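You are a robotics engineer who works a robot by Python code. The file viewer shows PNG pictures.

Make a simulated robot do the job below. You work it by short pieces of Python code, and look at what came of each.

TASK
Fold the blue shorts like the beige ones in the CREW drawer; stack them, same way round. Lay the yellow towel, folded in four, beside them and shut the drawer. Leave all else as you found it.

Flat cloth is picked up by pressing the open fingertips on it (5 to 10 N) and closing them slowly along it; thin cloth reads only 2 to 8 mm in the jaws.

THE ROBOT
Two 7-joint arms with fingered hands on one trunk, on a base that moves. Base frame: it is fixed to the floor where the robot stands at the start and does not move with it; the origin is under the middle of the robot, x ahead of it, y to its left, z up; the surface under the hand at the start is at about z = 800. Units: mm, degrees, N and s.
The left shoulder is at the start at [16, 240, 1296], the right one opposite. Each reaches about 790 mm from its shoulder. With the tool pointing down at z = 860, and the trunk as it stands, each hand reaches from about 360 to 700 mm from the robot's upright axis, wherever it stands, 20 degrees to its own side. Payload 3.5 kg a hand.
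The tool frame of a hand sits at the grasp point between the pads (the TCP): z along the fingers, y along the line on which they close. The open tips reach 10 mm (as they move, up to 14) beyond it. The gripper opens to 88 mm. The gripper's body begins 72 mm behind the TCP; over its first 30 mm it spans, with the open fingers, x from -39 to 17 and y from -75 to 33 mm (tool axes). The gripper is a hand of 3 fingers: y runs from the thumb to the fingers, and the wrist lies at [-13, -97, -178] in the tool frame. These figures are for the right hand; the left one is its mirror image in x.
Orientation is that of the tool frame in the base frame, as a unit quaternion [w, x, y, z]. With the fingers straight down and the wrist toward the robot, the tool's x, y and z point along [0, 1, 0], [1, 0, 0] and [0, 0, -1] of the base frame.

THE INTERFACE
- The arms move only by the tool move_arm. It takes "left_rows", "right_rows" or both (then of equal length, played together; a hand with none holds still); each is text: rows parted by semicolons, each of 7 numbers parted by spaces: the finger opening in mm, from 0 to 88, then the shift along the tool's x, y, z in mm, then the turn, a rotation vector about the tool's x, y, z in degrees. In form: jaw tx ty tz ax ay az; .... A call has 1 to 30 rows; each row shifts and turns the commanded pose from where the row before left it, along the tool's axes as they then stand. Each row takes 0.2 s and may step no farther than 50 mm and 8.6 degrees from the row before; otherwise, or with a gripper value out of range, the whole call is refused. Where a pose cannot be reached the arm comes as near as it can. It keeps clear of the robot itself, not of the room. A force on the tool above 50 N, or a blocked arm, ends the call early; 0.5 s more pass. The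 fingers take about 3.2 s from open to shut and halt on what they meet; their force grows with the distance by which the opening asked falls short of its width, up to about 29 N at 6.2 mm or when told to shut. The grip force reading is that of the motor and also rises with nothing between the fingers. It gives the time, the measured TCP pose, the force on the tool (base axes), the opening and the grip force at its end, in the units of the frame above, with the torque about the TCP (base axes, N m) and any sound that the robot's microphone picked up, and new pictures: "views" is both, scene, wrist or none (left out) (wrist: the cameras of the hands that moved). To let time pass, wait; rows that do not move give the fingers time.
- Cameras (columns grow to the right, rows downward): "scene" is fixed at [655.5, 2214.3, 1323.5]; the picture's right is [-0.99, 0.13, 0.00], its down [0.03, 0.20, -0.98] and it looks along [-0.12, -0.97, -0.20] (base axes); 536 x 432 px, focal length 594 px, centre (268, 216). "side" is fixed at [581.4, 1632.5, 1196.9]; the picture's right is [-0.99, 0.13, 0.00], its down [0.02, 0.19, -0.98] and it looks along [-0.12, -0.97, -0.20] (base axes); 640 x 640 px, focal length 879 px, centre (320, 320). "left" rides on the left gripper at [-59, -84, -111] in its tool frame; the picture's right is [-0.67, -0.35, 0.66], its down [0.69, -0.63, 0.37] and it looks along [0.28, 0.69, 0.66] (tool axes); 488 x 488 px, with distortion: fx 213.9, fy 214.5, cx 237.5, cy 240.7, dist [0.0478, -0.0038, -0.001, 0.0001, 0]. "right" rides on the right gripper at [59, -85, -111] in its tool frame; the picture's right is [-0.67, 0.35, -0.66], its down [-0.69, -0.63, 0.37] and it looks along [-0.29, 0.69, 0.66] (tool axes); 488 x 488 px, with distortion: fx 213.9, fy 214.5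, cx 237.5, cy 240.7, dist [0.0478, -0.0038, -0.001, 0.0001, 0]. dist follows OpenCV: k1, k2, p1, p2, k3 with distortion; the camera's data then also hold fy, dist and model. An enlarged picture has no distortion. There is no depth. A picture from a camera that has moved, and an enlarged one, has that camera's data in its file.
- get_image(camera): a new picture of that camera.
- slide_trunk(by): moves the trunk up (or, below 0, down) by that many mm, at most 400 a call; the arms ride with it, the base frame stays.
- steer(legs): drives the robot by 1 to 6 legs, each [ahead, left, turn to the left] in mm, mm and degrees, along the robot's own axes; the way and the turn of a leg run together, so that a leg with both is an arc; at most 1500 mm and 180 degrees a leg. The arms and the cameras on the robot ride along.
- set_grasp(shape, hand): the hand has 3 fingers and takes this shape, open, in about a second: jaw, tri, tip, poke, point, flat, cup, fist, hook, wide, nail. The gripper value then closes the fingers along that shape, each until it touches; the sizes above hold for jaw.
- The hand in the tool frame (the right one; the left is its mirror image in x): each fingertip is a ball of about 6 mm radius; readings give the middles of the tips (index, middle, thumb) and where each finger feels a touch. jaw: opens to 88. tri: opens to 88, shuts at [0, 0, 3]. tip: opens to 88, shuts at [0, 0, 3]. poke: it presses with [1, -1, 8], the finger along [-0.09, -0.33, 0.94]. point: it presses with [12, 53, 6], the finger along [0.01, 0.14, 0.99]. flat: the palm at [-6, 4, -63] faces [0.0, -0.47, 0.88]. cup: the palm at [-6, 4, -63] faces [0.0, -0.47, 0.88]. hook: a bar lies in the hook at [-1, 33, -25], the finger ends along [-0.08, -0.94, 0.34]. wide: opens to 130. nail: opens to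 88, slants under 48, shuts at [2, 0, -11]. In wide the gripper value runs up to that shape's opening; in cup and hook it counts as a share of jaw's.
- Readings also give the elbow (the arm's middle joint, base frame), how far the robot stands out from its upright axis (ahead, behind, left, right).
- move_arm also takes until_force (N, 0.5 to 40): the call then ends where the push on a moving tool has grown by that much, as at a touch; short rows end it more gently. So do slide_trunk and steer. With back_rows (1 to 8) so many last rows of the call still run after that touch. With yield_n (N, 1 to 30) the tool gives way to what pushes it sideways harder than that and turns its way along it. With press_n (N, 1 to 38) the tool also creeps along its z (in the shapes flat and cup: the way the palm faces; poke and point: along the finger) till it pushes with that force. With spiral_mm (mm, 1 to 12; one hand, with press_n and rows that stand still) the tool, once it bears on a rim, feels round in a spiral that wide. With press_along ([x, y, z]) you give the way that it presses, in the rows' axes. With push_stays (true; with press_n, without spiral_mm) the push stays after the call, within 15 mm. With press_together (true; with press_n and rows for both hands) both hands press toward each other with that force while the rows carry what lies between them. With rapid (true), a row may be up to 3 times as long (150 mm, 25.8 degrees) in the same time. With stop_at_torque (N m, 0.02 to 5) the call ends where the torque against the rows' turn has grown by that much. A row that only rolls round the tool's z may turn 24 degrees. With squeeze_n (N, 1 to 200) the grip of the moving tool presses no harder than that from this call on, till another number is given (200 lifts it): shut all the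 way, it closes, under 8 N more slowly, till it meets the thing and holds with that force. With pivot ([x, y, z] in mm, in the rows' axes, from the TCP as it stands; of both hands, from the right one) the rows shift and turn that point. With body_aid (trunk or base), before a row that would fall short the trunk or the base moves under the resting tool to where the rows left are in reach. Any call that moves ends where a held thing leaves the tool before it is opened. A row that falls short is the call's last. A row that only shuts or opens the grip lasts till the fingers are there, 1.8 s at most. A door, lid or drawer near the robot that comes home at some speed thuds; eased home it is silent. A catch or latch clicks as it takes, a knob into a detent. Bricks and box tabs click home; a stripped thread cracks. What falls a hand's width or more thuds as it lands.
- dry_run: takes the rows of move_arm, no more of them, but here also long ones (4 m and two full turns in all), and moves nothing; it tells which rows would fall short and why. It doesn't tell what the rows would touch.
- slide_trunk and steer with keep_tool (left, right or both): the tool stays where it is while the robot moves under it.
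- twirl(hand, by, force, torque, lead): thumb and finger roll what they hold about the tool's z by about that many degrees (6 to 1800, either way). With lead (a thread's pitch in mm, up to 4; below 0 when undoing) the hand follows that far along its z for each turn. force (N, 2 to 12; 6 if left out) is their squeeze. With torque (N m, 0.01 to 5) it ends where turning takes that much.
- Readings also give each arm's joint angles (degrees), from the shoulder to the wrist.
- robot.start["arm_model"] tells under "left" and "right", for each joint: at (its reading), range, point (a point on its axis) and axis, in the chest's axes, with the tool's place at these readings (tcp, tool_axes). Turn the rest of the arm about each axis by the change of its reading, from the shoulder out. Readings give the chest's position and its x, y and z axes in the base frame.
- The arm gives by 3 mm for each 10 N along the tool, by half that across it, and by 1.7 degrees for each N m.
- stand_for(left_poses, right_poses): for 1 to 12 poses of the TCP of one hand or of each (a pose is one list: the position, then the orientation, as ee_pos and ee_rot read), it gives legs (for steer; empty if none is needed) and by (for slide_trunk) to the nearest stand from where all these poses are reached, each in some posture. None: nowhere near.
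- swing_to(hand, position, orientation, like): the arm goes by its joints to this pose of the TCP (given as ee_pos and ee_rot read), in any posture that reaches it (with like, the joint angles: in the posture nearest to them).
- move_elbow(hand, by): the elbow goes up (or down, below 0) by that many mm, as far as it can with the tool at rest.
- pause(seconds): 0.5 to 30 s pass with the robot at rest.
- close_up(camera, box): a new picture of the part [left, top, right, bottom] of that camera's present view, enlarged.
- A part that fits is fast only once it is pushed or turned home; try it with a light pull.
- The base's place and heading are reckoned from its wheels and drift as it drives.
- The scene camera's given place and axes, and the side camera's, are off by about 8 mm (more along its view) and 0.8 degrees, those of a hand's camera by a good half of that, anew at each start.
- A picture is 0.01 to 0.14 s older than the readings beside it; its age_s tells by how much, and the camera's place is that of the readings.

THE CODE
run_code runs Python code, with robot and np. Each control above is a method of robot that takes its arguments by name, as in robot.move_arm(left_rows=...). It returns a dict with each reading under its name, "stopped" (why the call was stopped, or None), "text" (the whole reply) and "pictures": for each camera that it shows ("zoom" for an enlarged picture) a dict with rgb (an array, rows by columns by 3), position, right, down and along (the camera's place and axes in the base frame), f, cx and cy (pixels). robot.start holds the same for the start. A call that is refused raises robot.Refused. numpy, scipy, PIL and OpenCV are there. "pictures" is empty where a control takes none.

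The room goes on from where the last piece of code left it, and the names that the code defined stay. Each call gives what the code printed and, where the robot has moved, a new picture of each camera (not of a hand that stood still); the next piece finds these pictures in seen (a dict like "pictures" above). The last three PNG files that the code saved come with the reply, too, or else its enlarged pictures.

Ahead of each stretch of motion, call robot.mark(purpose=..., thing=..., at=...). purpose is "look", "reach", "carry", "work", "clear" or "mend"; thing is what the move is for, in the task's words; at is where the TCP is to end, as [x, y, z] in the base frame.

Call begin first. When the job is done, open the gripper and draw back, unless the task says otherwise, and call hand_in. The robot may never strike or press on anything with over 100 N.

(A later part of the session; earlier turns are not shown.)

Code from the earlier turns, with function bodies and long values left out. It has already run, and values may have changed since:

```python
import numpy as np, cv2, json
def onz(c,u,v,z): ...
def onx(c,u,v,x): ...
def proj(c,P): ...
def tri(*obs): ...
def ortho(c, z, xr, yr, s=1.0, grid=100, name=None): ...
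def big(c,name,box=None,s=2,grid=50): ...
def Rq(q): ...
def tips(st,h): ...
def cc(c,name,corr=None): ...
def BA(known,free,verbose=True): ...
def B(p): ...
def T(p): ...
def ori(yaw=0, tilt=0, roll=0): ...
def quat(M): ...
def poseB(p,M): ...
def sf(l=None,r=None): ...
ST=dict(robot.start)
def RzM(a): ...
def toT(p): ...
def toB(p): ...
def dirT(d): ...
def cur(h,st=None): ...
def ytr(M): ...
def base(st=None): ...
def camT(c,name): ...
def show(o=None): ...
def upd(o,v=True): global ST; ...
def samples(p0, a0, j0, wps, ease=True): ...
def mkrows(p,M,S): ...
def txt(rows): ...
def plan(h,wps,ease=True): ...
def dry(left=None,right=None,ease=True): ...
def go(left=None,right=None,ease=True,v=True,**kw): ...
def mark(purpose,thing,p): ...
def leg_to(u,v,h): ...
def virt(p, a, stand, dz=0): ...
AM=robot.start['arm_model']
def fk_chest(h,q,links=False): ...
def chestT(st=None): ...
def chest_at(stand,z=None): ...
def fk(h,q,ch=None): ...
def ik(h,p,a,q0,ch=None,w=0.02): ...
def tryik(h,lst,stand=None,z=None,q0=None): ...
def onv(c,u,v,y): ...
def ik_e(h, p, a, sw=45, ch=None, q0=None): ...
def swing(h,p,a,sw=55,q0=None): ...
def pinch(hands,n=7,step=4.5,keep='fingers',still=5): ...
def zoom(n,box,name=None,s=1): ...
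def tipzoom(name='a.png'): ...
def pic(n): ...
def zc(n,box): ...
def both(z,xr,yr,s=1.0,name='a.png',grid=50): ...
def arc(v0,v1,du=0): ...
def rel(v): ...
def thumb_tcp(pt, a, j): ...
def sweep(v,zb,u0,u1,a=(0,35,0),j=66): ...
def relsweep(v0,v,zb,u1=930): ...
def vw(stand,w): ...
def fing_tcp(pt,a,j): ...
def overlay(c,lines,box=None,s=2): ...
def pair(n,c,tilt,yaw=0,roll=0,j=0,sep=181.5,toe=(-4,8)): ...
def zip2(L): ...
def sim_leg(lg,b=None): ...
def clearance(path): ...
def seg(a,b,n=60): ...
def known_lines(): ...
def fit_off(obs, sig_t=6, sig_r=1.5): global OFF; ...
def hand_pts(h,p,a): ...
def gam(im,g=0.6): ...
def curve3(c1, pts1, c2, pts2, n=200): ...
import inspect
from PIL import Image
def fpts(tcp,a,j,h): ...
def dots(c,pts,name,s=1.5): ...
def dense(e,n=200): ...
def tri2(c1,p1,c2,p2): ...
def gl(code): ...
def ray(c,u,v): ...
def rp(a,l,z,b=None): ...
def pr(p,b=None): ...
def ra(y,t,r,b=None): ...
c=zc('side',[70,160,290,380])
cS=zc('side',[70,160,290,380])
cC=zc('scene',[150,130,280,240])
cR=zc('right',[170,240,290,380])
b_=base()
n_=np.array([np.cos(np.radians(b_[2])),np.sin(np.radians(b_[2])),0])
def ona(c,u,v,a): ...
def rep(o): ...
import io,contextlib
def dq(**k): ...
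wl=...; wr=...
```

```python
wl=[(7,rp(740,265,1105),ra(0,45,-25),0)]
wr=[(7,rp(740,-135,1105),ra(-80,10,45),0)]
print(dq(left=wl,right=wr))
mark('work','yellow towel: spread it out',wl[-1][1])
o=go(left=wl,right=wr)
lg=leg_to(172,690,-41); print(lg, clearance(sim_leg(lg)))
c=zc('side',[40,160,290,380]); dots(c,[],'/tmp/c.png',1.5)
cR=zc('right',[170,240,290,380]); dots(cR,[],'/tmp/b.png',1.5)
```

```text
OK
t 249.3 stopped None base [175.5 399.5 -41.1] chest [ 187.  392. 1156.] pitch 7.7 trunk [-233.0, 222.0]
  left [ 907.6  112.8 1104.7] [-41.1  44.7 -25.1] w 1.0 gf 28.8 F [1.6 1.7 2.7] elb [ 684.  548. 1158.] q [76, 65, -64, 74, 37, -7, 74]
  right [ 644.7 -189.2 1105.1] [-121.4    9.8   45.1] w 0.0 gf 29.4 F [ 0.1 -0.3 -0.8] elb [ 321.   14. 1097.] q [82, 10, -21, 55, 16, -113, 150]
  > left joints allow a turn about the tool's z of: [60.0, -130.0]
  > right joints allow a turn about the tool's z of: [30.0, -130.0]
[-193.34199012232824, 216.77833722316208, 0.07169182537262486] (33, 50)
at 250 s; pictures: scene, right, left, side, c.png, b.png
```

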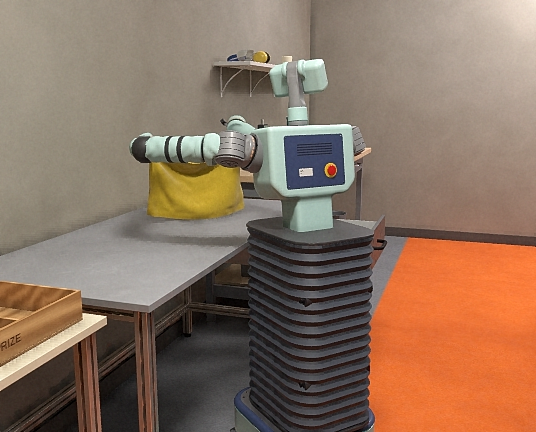

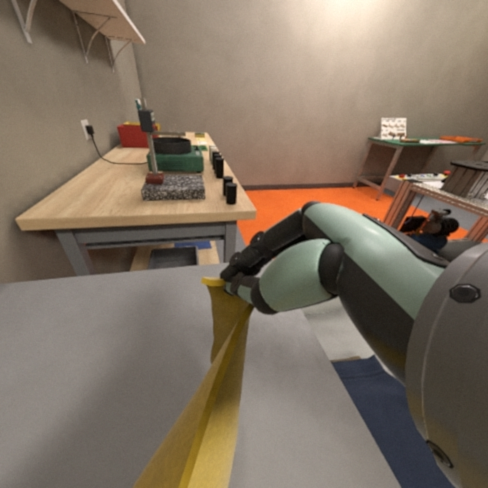

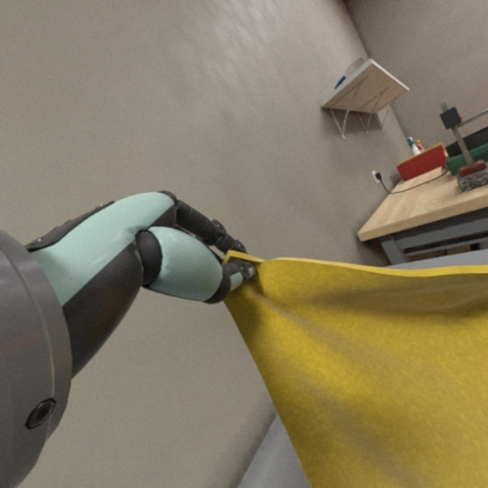

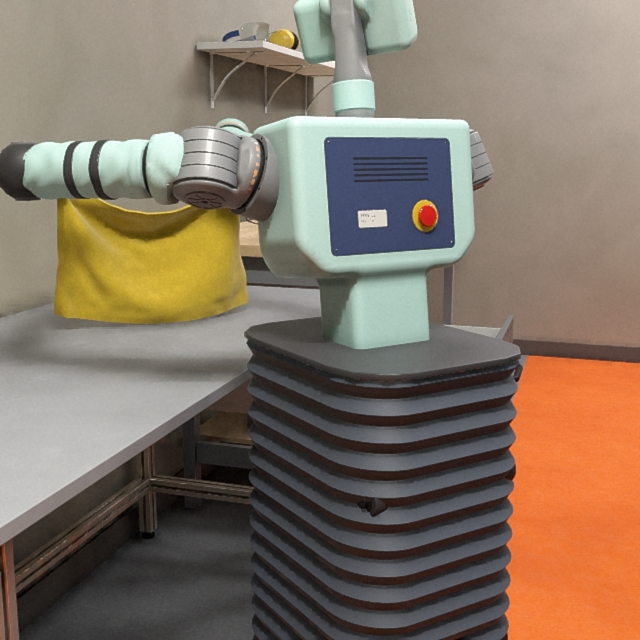

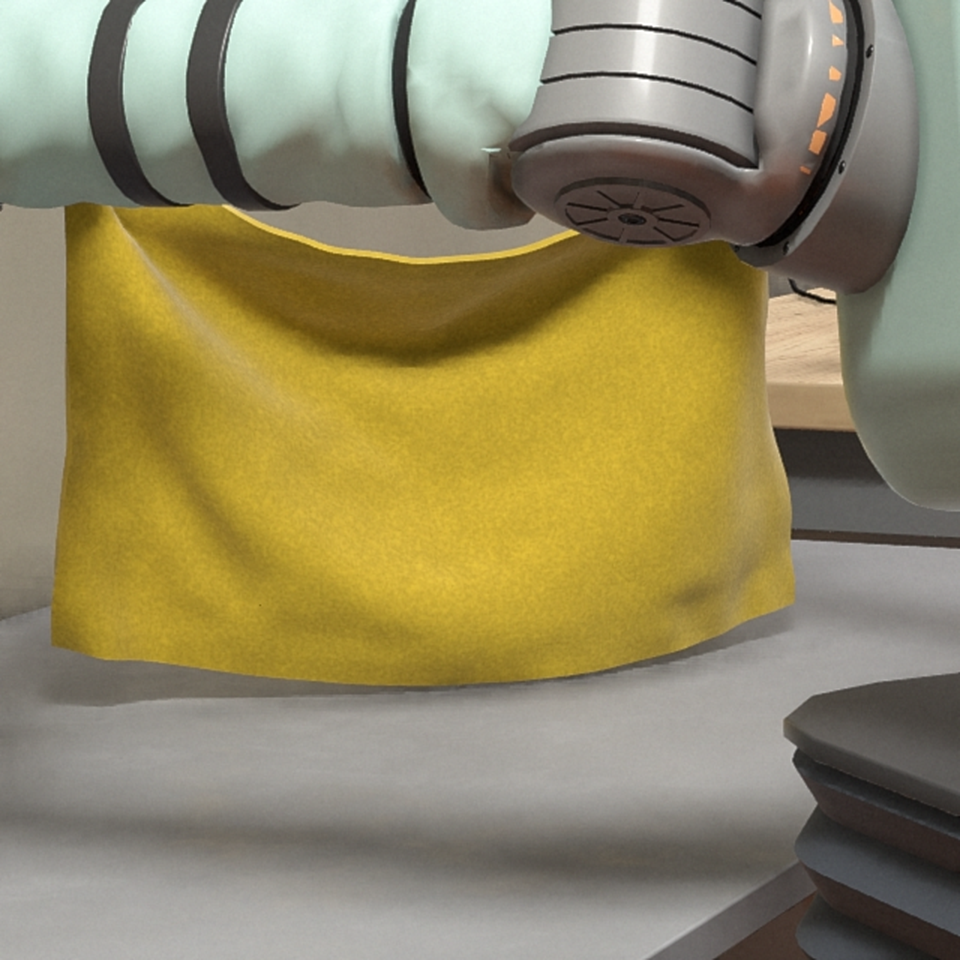

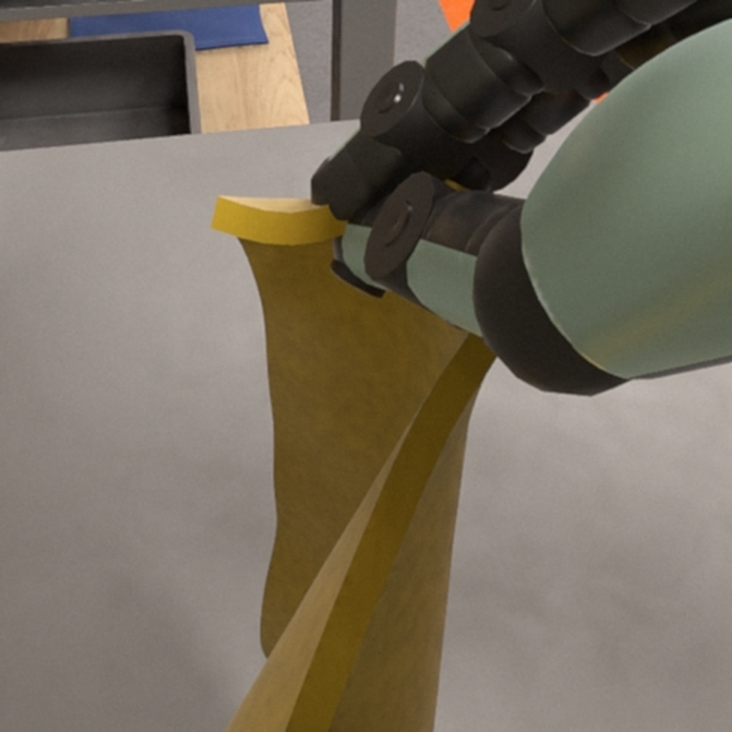

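```python
mark('carry','yellow towel to the free table part',rp(740,265,1105,b=(172,690,-41)))
o=robot.steer(legs=[lg]); upd(o); show()
c=zc('side',[0,150,320,470]); dots(c,[],'/tmp/c.png',1.5)
```

```text
t 253.1 stopped None base [168.8 690.7 -40.7] chest [ 183.  682. 1156.] pitch 7.7 trunk [-233.0, 221.0]
  left [ 904.   401.9 1104.1] [-41.2  44.7 -25. ] w 1.0 gf 28.5 F [0.6 0.6 2.4] elb [ 680.  836. 1157.] q [76, 65, -64, 74, 37, -7, 74]
  right [ 641.4  100.  1105.1] [-121.3    9.8   45.2] w 0.0 gf 28.8 F [-0.8 -0.2 -0.8] elb [ 317.  304. 1097.] q [82, 11, -21, 55, 16, -113, 150]
t 253.1 stopped None base [168.8 690.7 -40.7] chest [ 183.  682. 1156.] pitch 7.7 trunk [-233.0, 221.0]
  left [ 904.   401.9 1104.1] [-41.2  44.7 -25. ] w 1.0 gf 28.5 F [0.6 0.6 2.4] elb [ 680.  836. 1157.] q [76, 65, -64, 74, 37, -7, 74]
  right [ 641.4  100.  1105.1] [-121.3    9.8   45.2] w 0.0 gf 28.8 F [-0.8 -0.2 -0.8] elb [ 317.  304. 1097.] q [82, 11, -21, 55, 16, -113, 150]
at 253 s; pictures: scene, right, left, side, c.png
```

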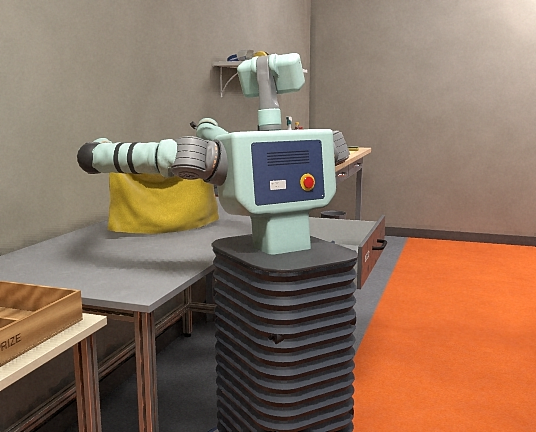

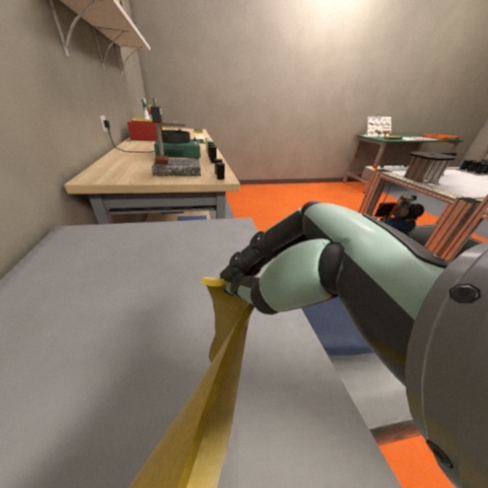

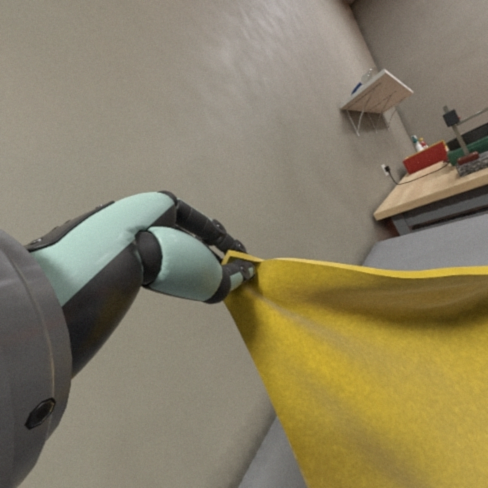

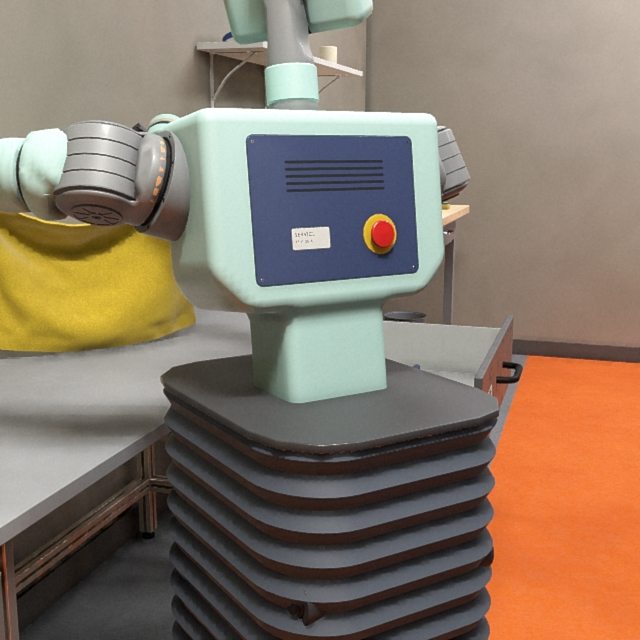

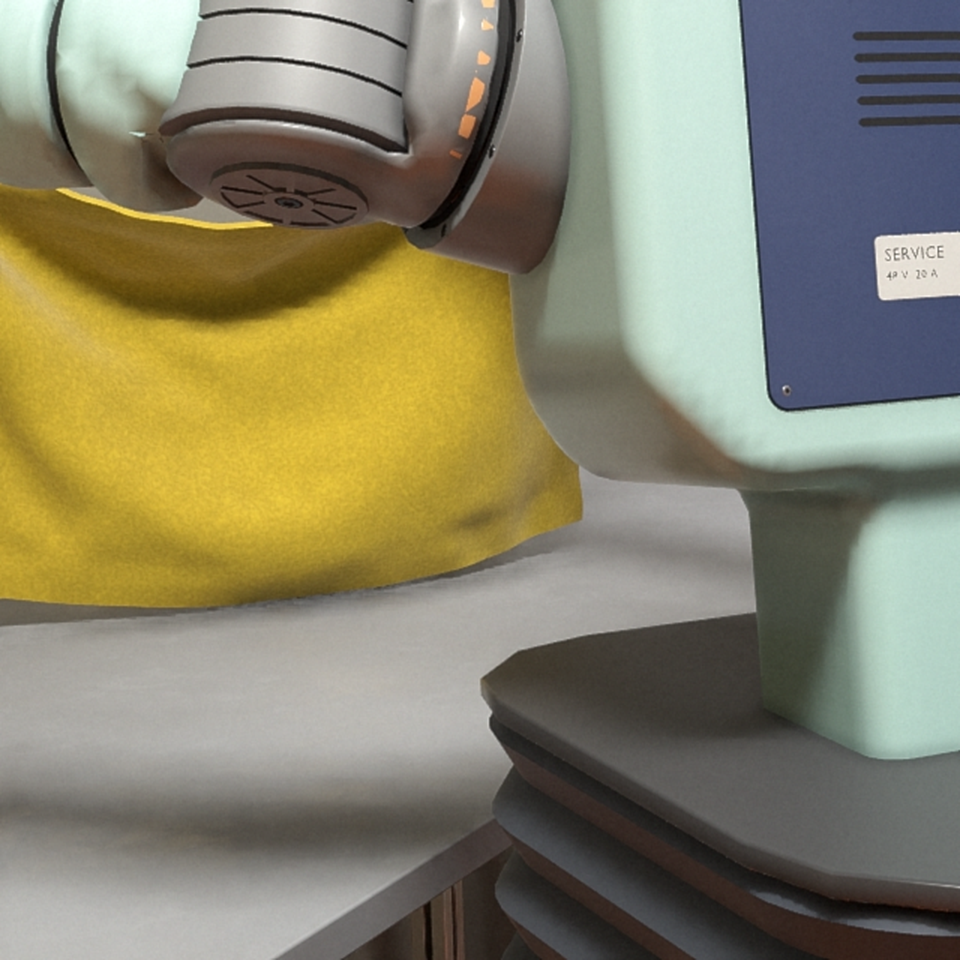

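```python
c=pic('right'); im=overlay(c,known_lines()); 
print(type(im))
wl=[(3,rp(700,267,1058),ra(0,44,-25),0),(4,rp(605,269,975),ra(0,42,-25),0),(4,rp(510,271,885),ra(0,40,-25),0),(5,rp(420,273,818),ra(0,38,-25),0)]
wr=[(3,rp(700,-137,1058),ra(-80,10,45),0),(4,rp(605,-138,975),ra(-80,10,45),0),(4,rp(510,-139,885),ra(-80,10,48),0),(5,rp(412,-140,816),ra(-80,10,52),0)]
print(dq(left=wl,right=wr), wr[-1][1], wl[-1][1])
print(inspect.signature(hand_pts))
if hasattr(im,'save'): im.save('/tmp/a.png')
```

```text
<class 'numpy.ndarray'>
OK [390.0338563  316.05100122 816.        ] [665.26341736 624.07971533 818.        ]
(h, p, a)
at 257 s; pictures: scene, side
```

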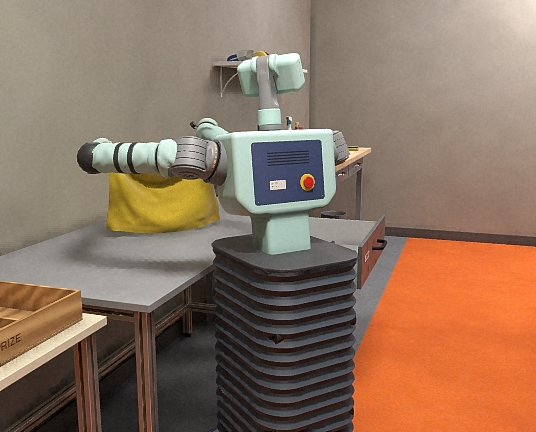

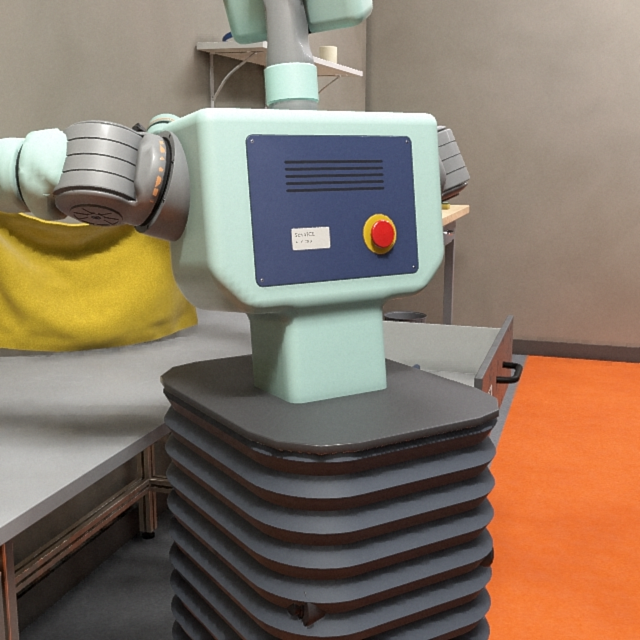

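```python
Image.fromarray(im).save('/tmp/a.png')
for h,w in (('left',wl),('right',wr)):
    hp=hand_pts(h,w[-1][1],w[-1][2])
    if isinstance(hp,dict):
        for k,v in hp.items(): print(h,k,np.round(v))
    else: print(h,np.round(hp))
```

```text
left [[641. 732. 810.]
 [596. 703. 829.]
 [705. 677. 877.]
 [636. 753. 832.]
 [701. 697. 898.]
 [649. 782. 852.]
 [627. 826. 866.]
 [552. 713. 865.]
 [535. 702. 872.]]
right [[359. 423. 816.]
 [393. 412. 860.]
 [305. 331. 835.]
 [341. 438. 835.]
 [287. 346. 853.]
 [306. 453. 841.]
 [293. 498. 862.]
 [399. 431. 914.]
 [412. 427. 931.]]
at 257 s; pictures: a.png
```

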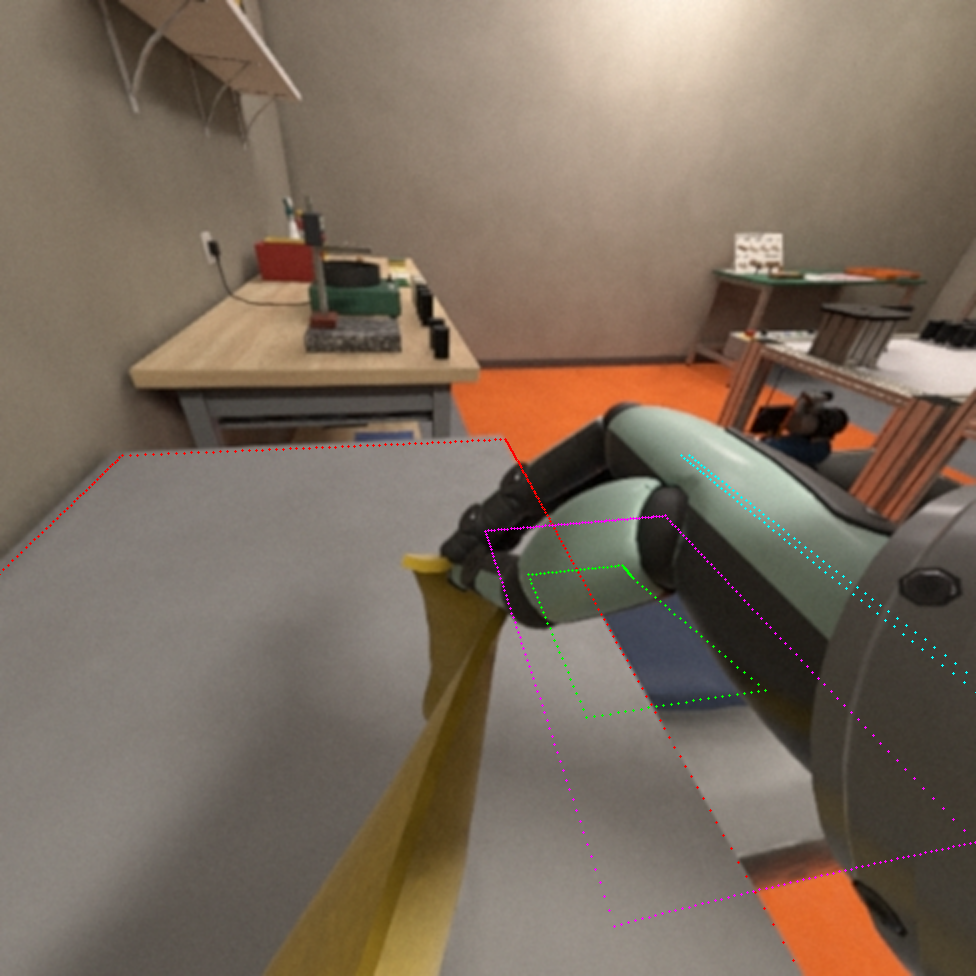

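```python
wl=[(3,rp(700,267,1058),ra(0,43,-25),0),(4,rp(605,269,975),ra(0,40,-25),0),(4,rp(510,271,885),ra(0,37,-25),0),(5,rp(420,273,820),ra(0,33,-25),0)]
wr=[(3,rp(700,-137,1058),ra(-80,10,45),0),(4,rp(605,-138,975),ra(-80,10,45),0),(4,rp(510,-139,885),ra(-80,10,48),0),(5,rp(412,-140,818),ra(-80,10,52),0)]
mark('work','yellow towel: lay it flat',wl[-1][1])
o=go(left=wl,right=wr)
for n in ('left','right'):
    c=pic(n); Image.fromarray(c['rgb']).resize((976,976),Image.LANCZOS).save(f'/tmp/{n}.png')
c=zc('scene',[80,170,260,300]); dots(c,[],'/tmp/c.png',1.8)
```

```text
t 260.7 stopped None base [168.8 690.5 -40.7] chest [ 180.  684. 1156.] pitch 7.6 trunk [-233.0, 221.0]
  left [664.6 623.9 820. ] [-40.9  33.1 -25. ] w 1.0 gf 28.9 F [2.3 0.3 3.9] elb [ 478. 1052.  968.] q [-12, 52, -15, 119, -4, -12, 75]
  right [388.7 315.9 818.2] [-120.8   10.    52.1] w 0.0 gf 29.0 F [-1.5 -0.7  0.1] elb [ 39. 436. 852.] q [7, 12, -48, 115, -22, -117, 172]
  > left joints allow a turn about the tool's z of: [250.0, -100.0]
  > right joints allow a turn about the tool's z of: [20.0, -290.0]
at 261 s; pictures: scene, right, left, side, left.png, right.png, c.png
```

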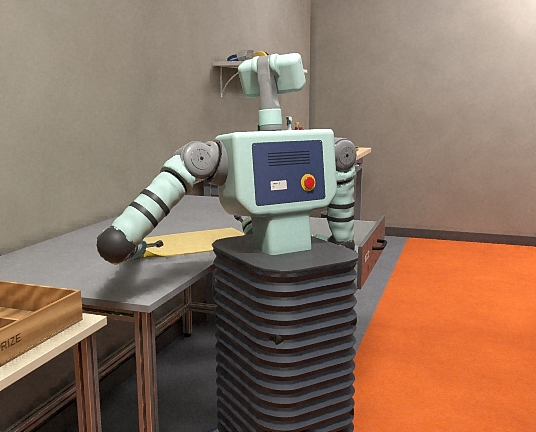

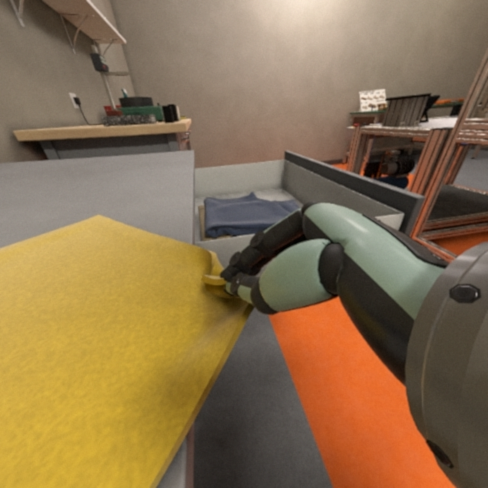

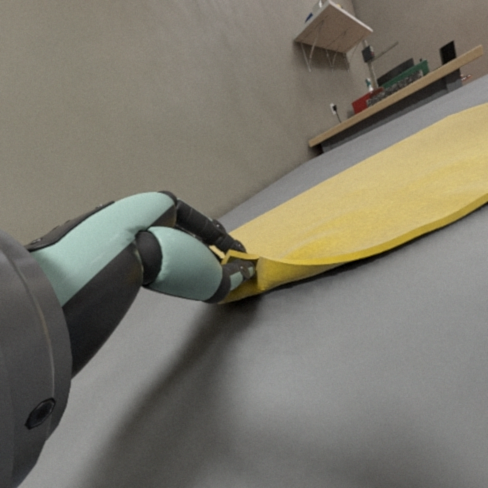

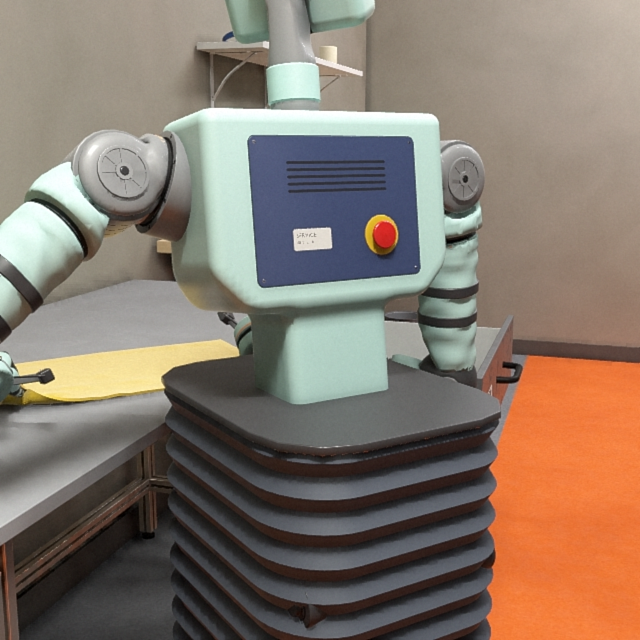

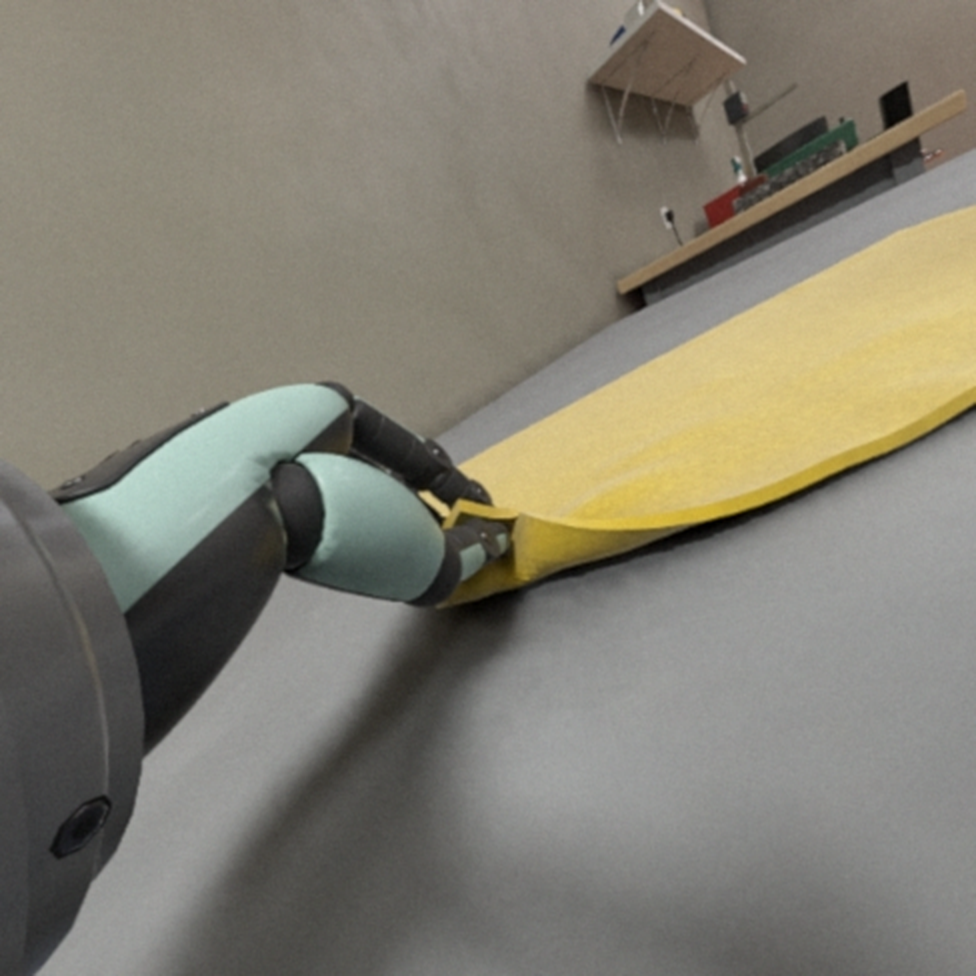

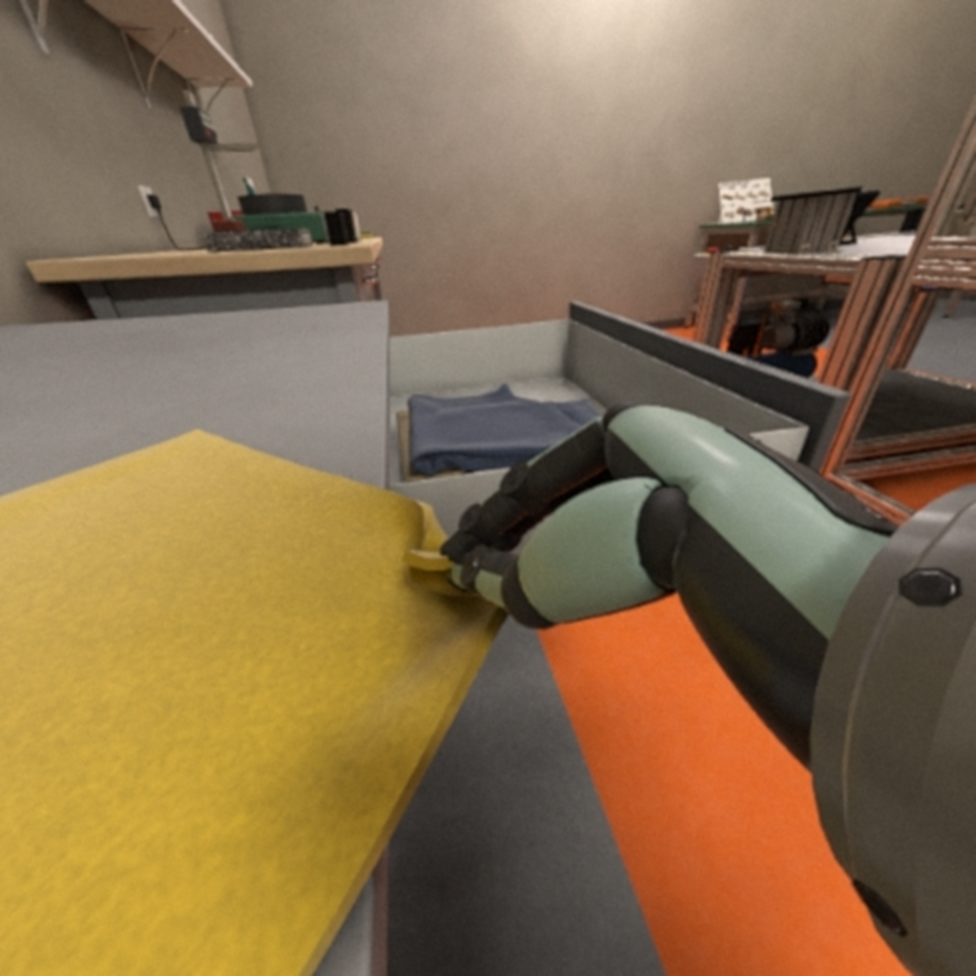

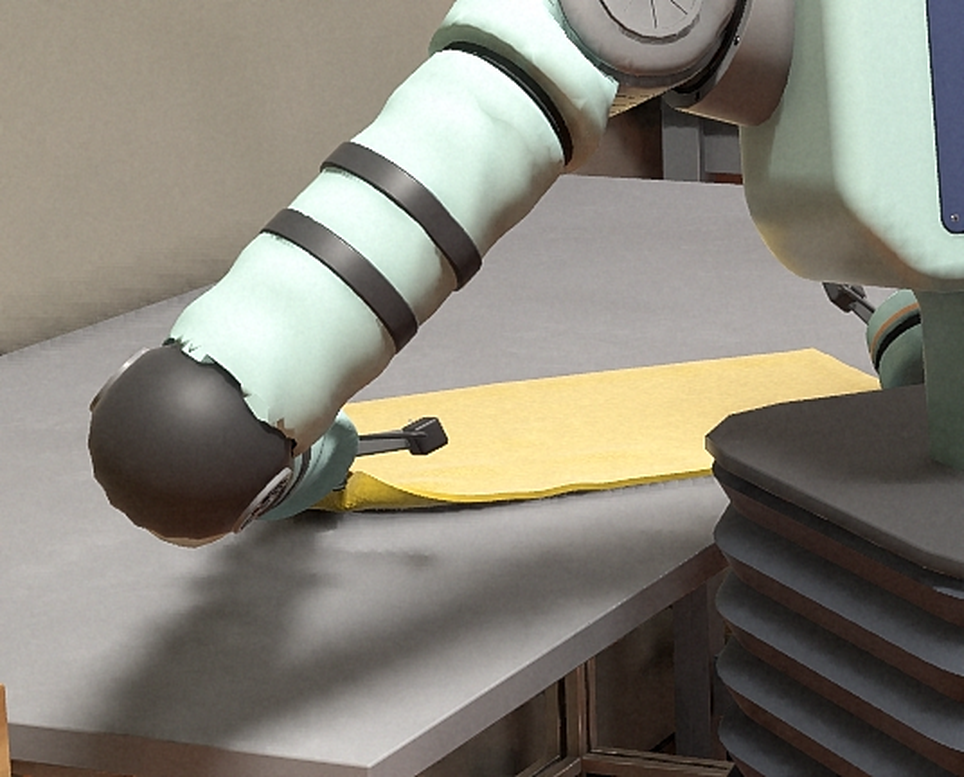

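```python
cR=pic('right'); cL=pic('left'); cC=zc('scene',[80,170,260,300]); cS=zc('side',[0,290,260,450])
print('C right',pr(onz(cR,197/2,430/2,804)), 'C scene',pr(onz(cC,812/1.8,349/1.8,804)), 'C left', pr(onz(cL,905/2,230/2,804)))
for u,v in [(0,497),(100,462),(290,463),(385,490),(380,860),(315,976)]: print('R',np.round(pr(onz(cR,u/2,v/2,804))))
for u,v in [(465,462),(600,385),(750,305),(976,390),(850,455),(720,505)]: print('L',np.round(pr(onz(cL,u/2,v/2,804))))
for u,v in [(345,403),(600,372),(875,378),(500,495),(700,470)]: print('S',np.round(pr(onz(cC,u/1.8,v/1.8,804))))
cRz=zc('right',[170,220,290,340]); dots(cRz,[],'/tmp/b.png',1.8); dots(cS,[],'/tmp/a.png',1.5)
cLz=zc('left',[180,210,300,330]); dots(cLz,[],'/tmp/c.png',1.8)
```

```text
C right [ 683.62330546 -188.9763647   804.        ] C scene [ 683.99659421 -187.42653428  804.        ] C left [ 681.23164548 -198.16049926  804.        ]
R [687. -83. 804.]
R [ 688. -130.  804.]
R [ 571. -183.  804.]
R [ 494. -184.  804.]
R [388. -66. 804.]
R [387. -48. 804.]
L [687. 261. 804.]
L [716. 100. 804.]
L [718. -73. 804.]
L [398. 121. 804.]
L [398. 162. 804.]
L [406. 199. 804.]
S [695. 175. 804.]
S [694. -18. 804.]
S [ 574. -182.  804.]
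S [408. 176. 804.]
S [400.  41. 804.]
at 261 s; pictures: b.png, a.png, c.png
```

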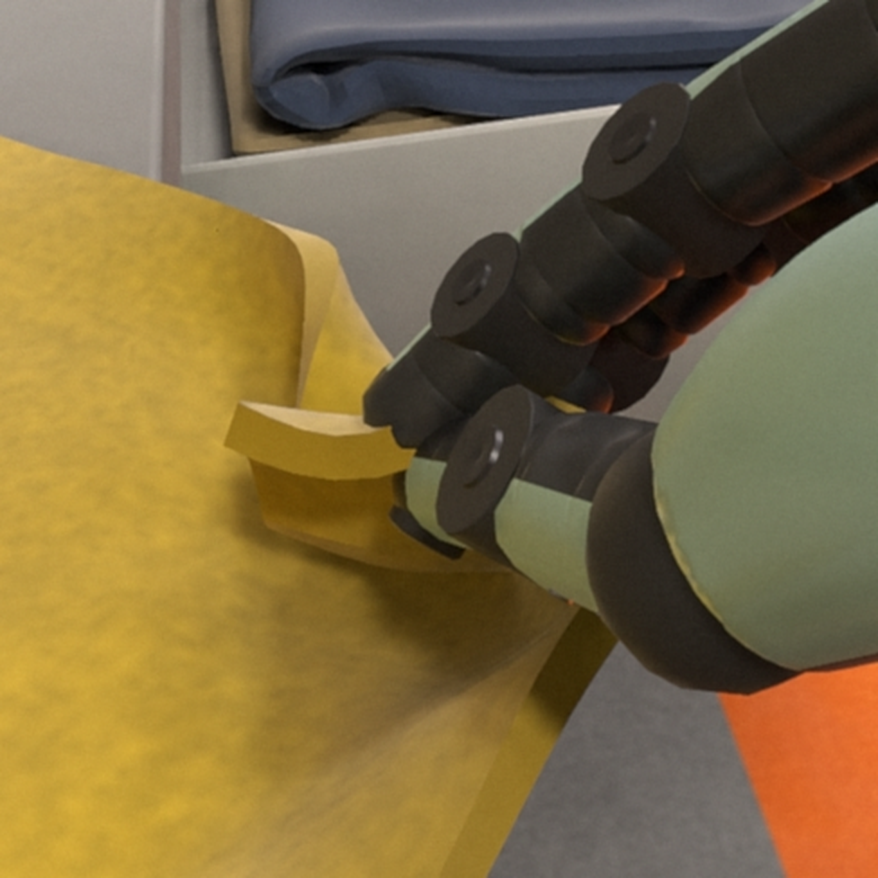

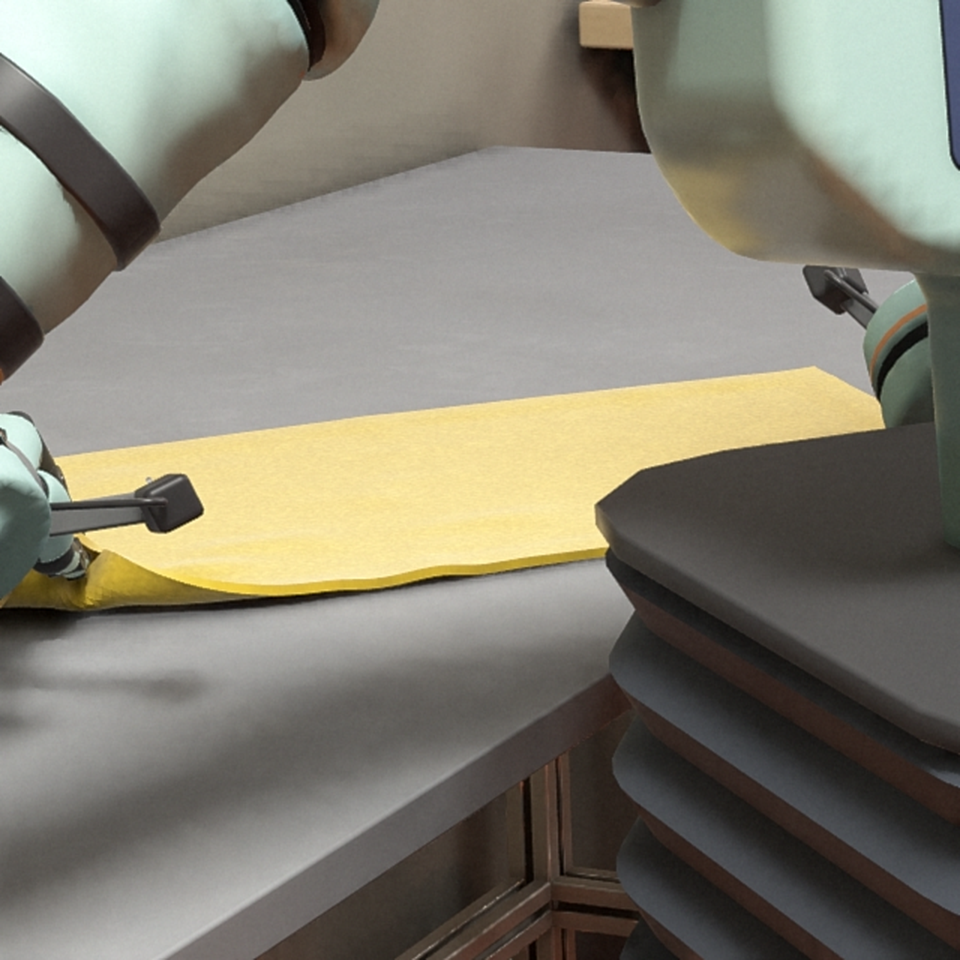

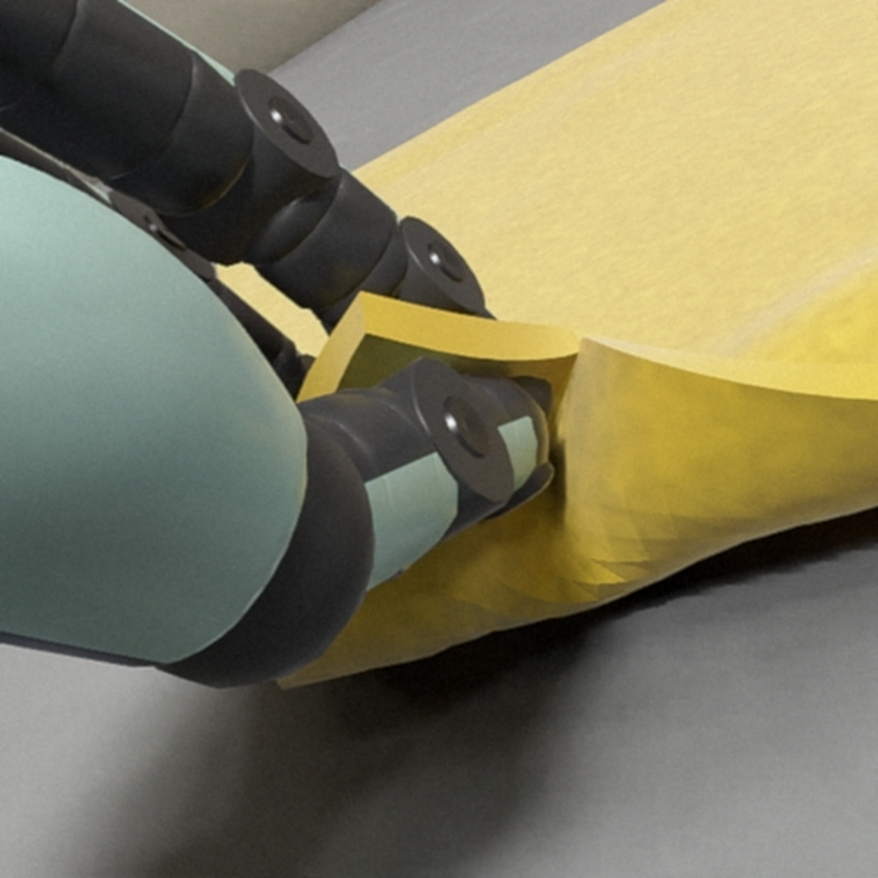

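```python
a0=cur('right')[1]
wr=[(2,(383,314,822),None,16),(3,(350,308,832),ra(-72,15,50),34),(4,(318,302,826),ra(-45,32,42),44),(10,(300,299,795),(0,58,0),54)]
print(dq(right=wr))
o=dry(right=wr)
```

```text
OK
right 19 max step 13.7 8.6
every row is in reach
right fingertips at the last pose, as now bent (base frame): [[398.0, 148.0, 795.0], [397.0, 135.0, 799.0], [393.0, 142.0, 793.0]]
at 261 s; pictures: scene, side
```

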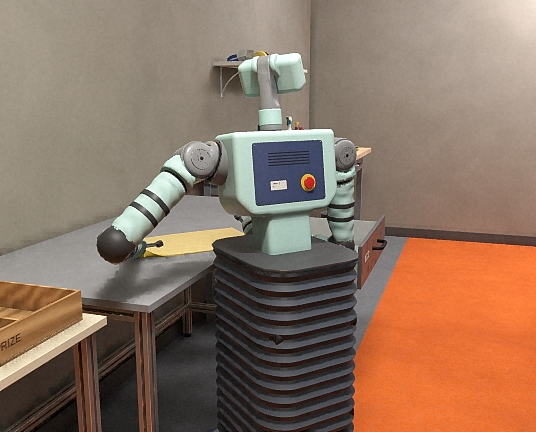

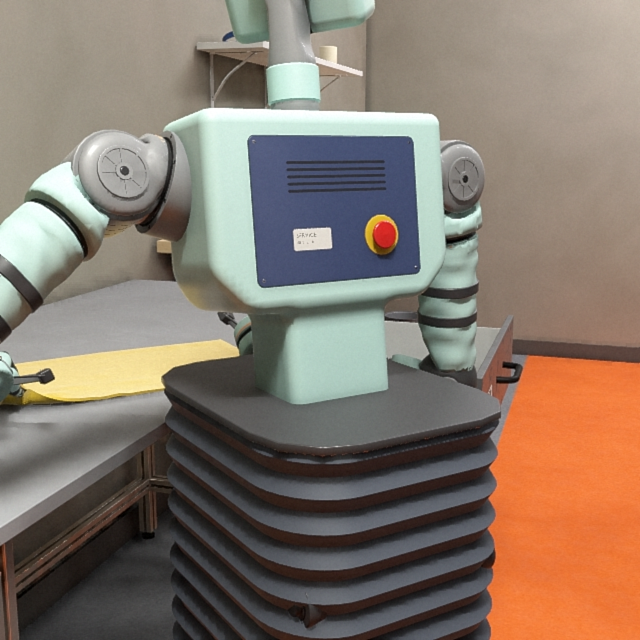

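```python
wr=[(2,(383,314,822),None,16),(3,(350,308,832),ra(-72,15,50),34),(5,(318,302,826),ra(-45,32,42),44),(11,(300,299,795),(0,58,0),54)]
mark('reach','yellow towel corner (new grip, thumb under)',wr[-1][1])
o=go(right=wr)
c=pic('right'); Image.fromarray(c['rgb']).resize((976,976),Image.LANCZOS).save('/tmp/right.png')
```

```text
t 266.0 stopped None base [168.8 690.5 -40.7] chest [ 179.  683. 1156.] pitch 7.6 trunk [-233.0, 221.0]
  left [664.1 623.3 820.2] [-40.9  33.2 -24.9] w 1.0 gf 28.7 F [2.1 0.3 3. ] elb [ 478. 1052.  968.] q [-12, 52, -15, 119, -4, -12, 75]
  right [301.4 298.1 797. ] [-6.3 55.8  3.2] w 54.1 gf 0.1 F [ 0.4 -0.9 -1.2] elb [ -71.  224. 1037.] q [22, 72, -81, 111, -90, -65, 172]
  > right joints allow a turn about the tool's z of: [0.0, -180.0]
at 266 s; pictures: scene, right, side, right.png
```

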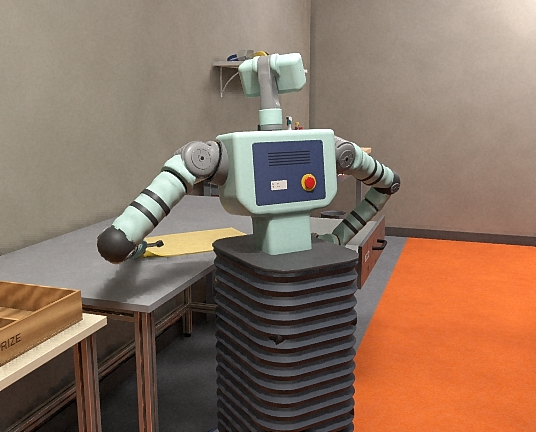

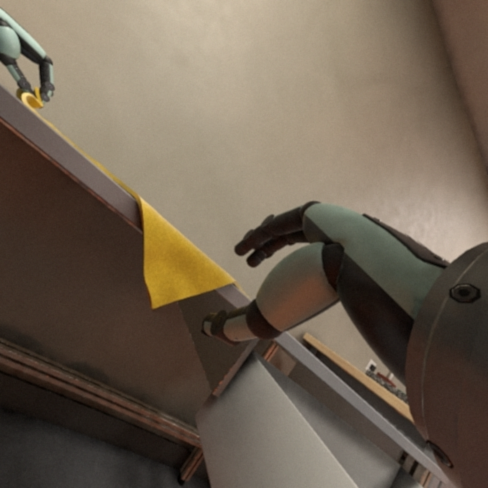

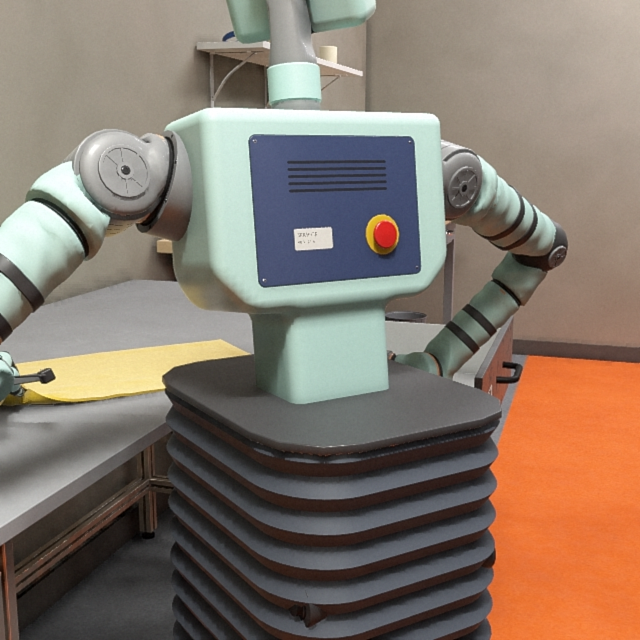

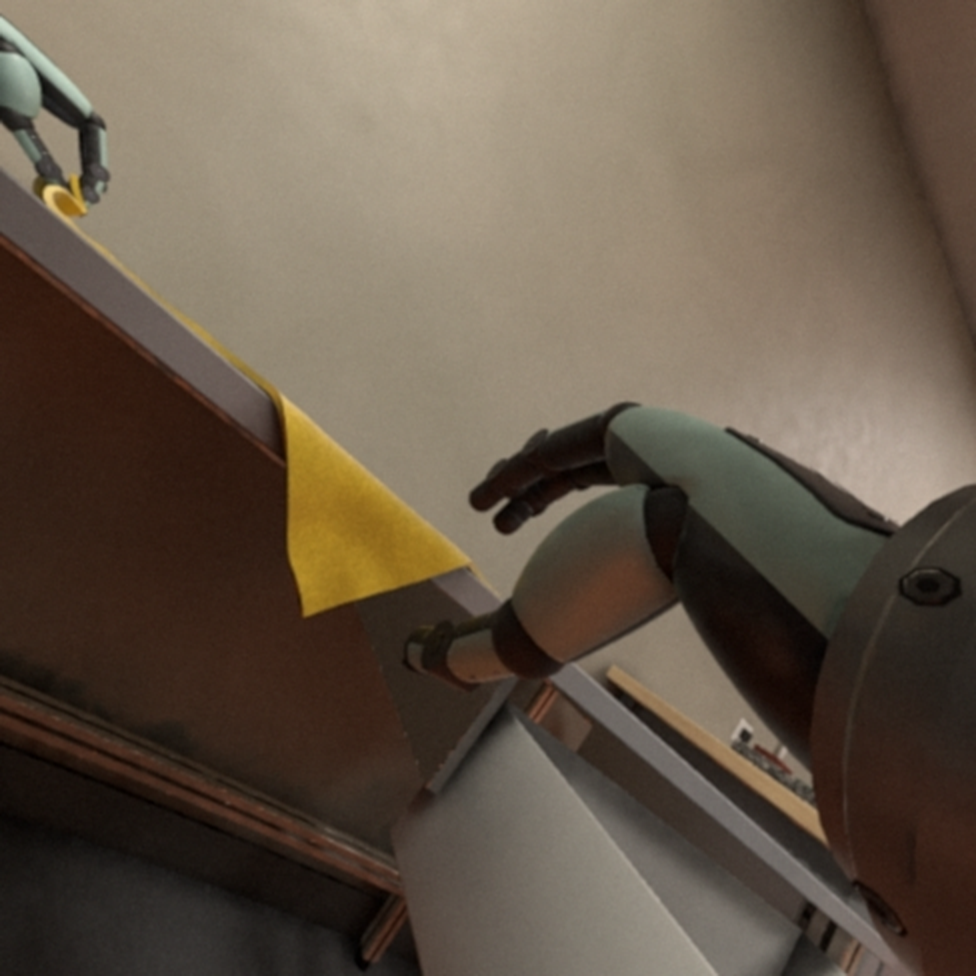

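```python
cR=zc('right',[110,170,270,330]); dots(cR,[],'/tmp/b.png',2)
c=pic('right')
def onu(c,u,v,U):
    o,d=ray(c,u,v); return o+d*(U-o[0])/d[0]
p1=onu(c,280/2,395/2,426); p2=onu(c,470/2,567/2,426); print(p1,p2,np.linalg.norm(p1-p2))
for U in (370,380,390,400,410,420):
    t=onu(c,303/2,617/2,U); print(np.round(t),np.round([np.linalg.norm(t-p1),np.linalg.norm(t-p2),np.hypot(np.linalg.norm(t-p1),np.linalg.norm(t-p2))]))
for j in AM['right']['joints'] if 'joints' in AM['right'] else []: print(j)
print(AM['right'].keys() if hasattr(AM['right'],'keys') else AM['right'])
```

```text
[426.         388.80801156 804.85936261] [426.         233.01813089 803.18093914] 155.7989217714989
[370. 312. 734.] [118. 119. 168.]
[380. 309. 732.] [118. 114. 164.]
[390. 306. 729.] [118. 111. 161.]
[400. 304. 726.] [119. 108. 160.]
[410. 301. 723.] [121. 106. 161.]
[420. 298. 721.] [124. 105. 163.]
dict_keys(['at', 'range', 'point', 'axis', 'slides', 'tcp', 'tool_axes'])
at 266 s; pictures: b.png
```

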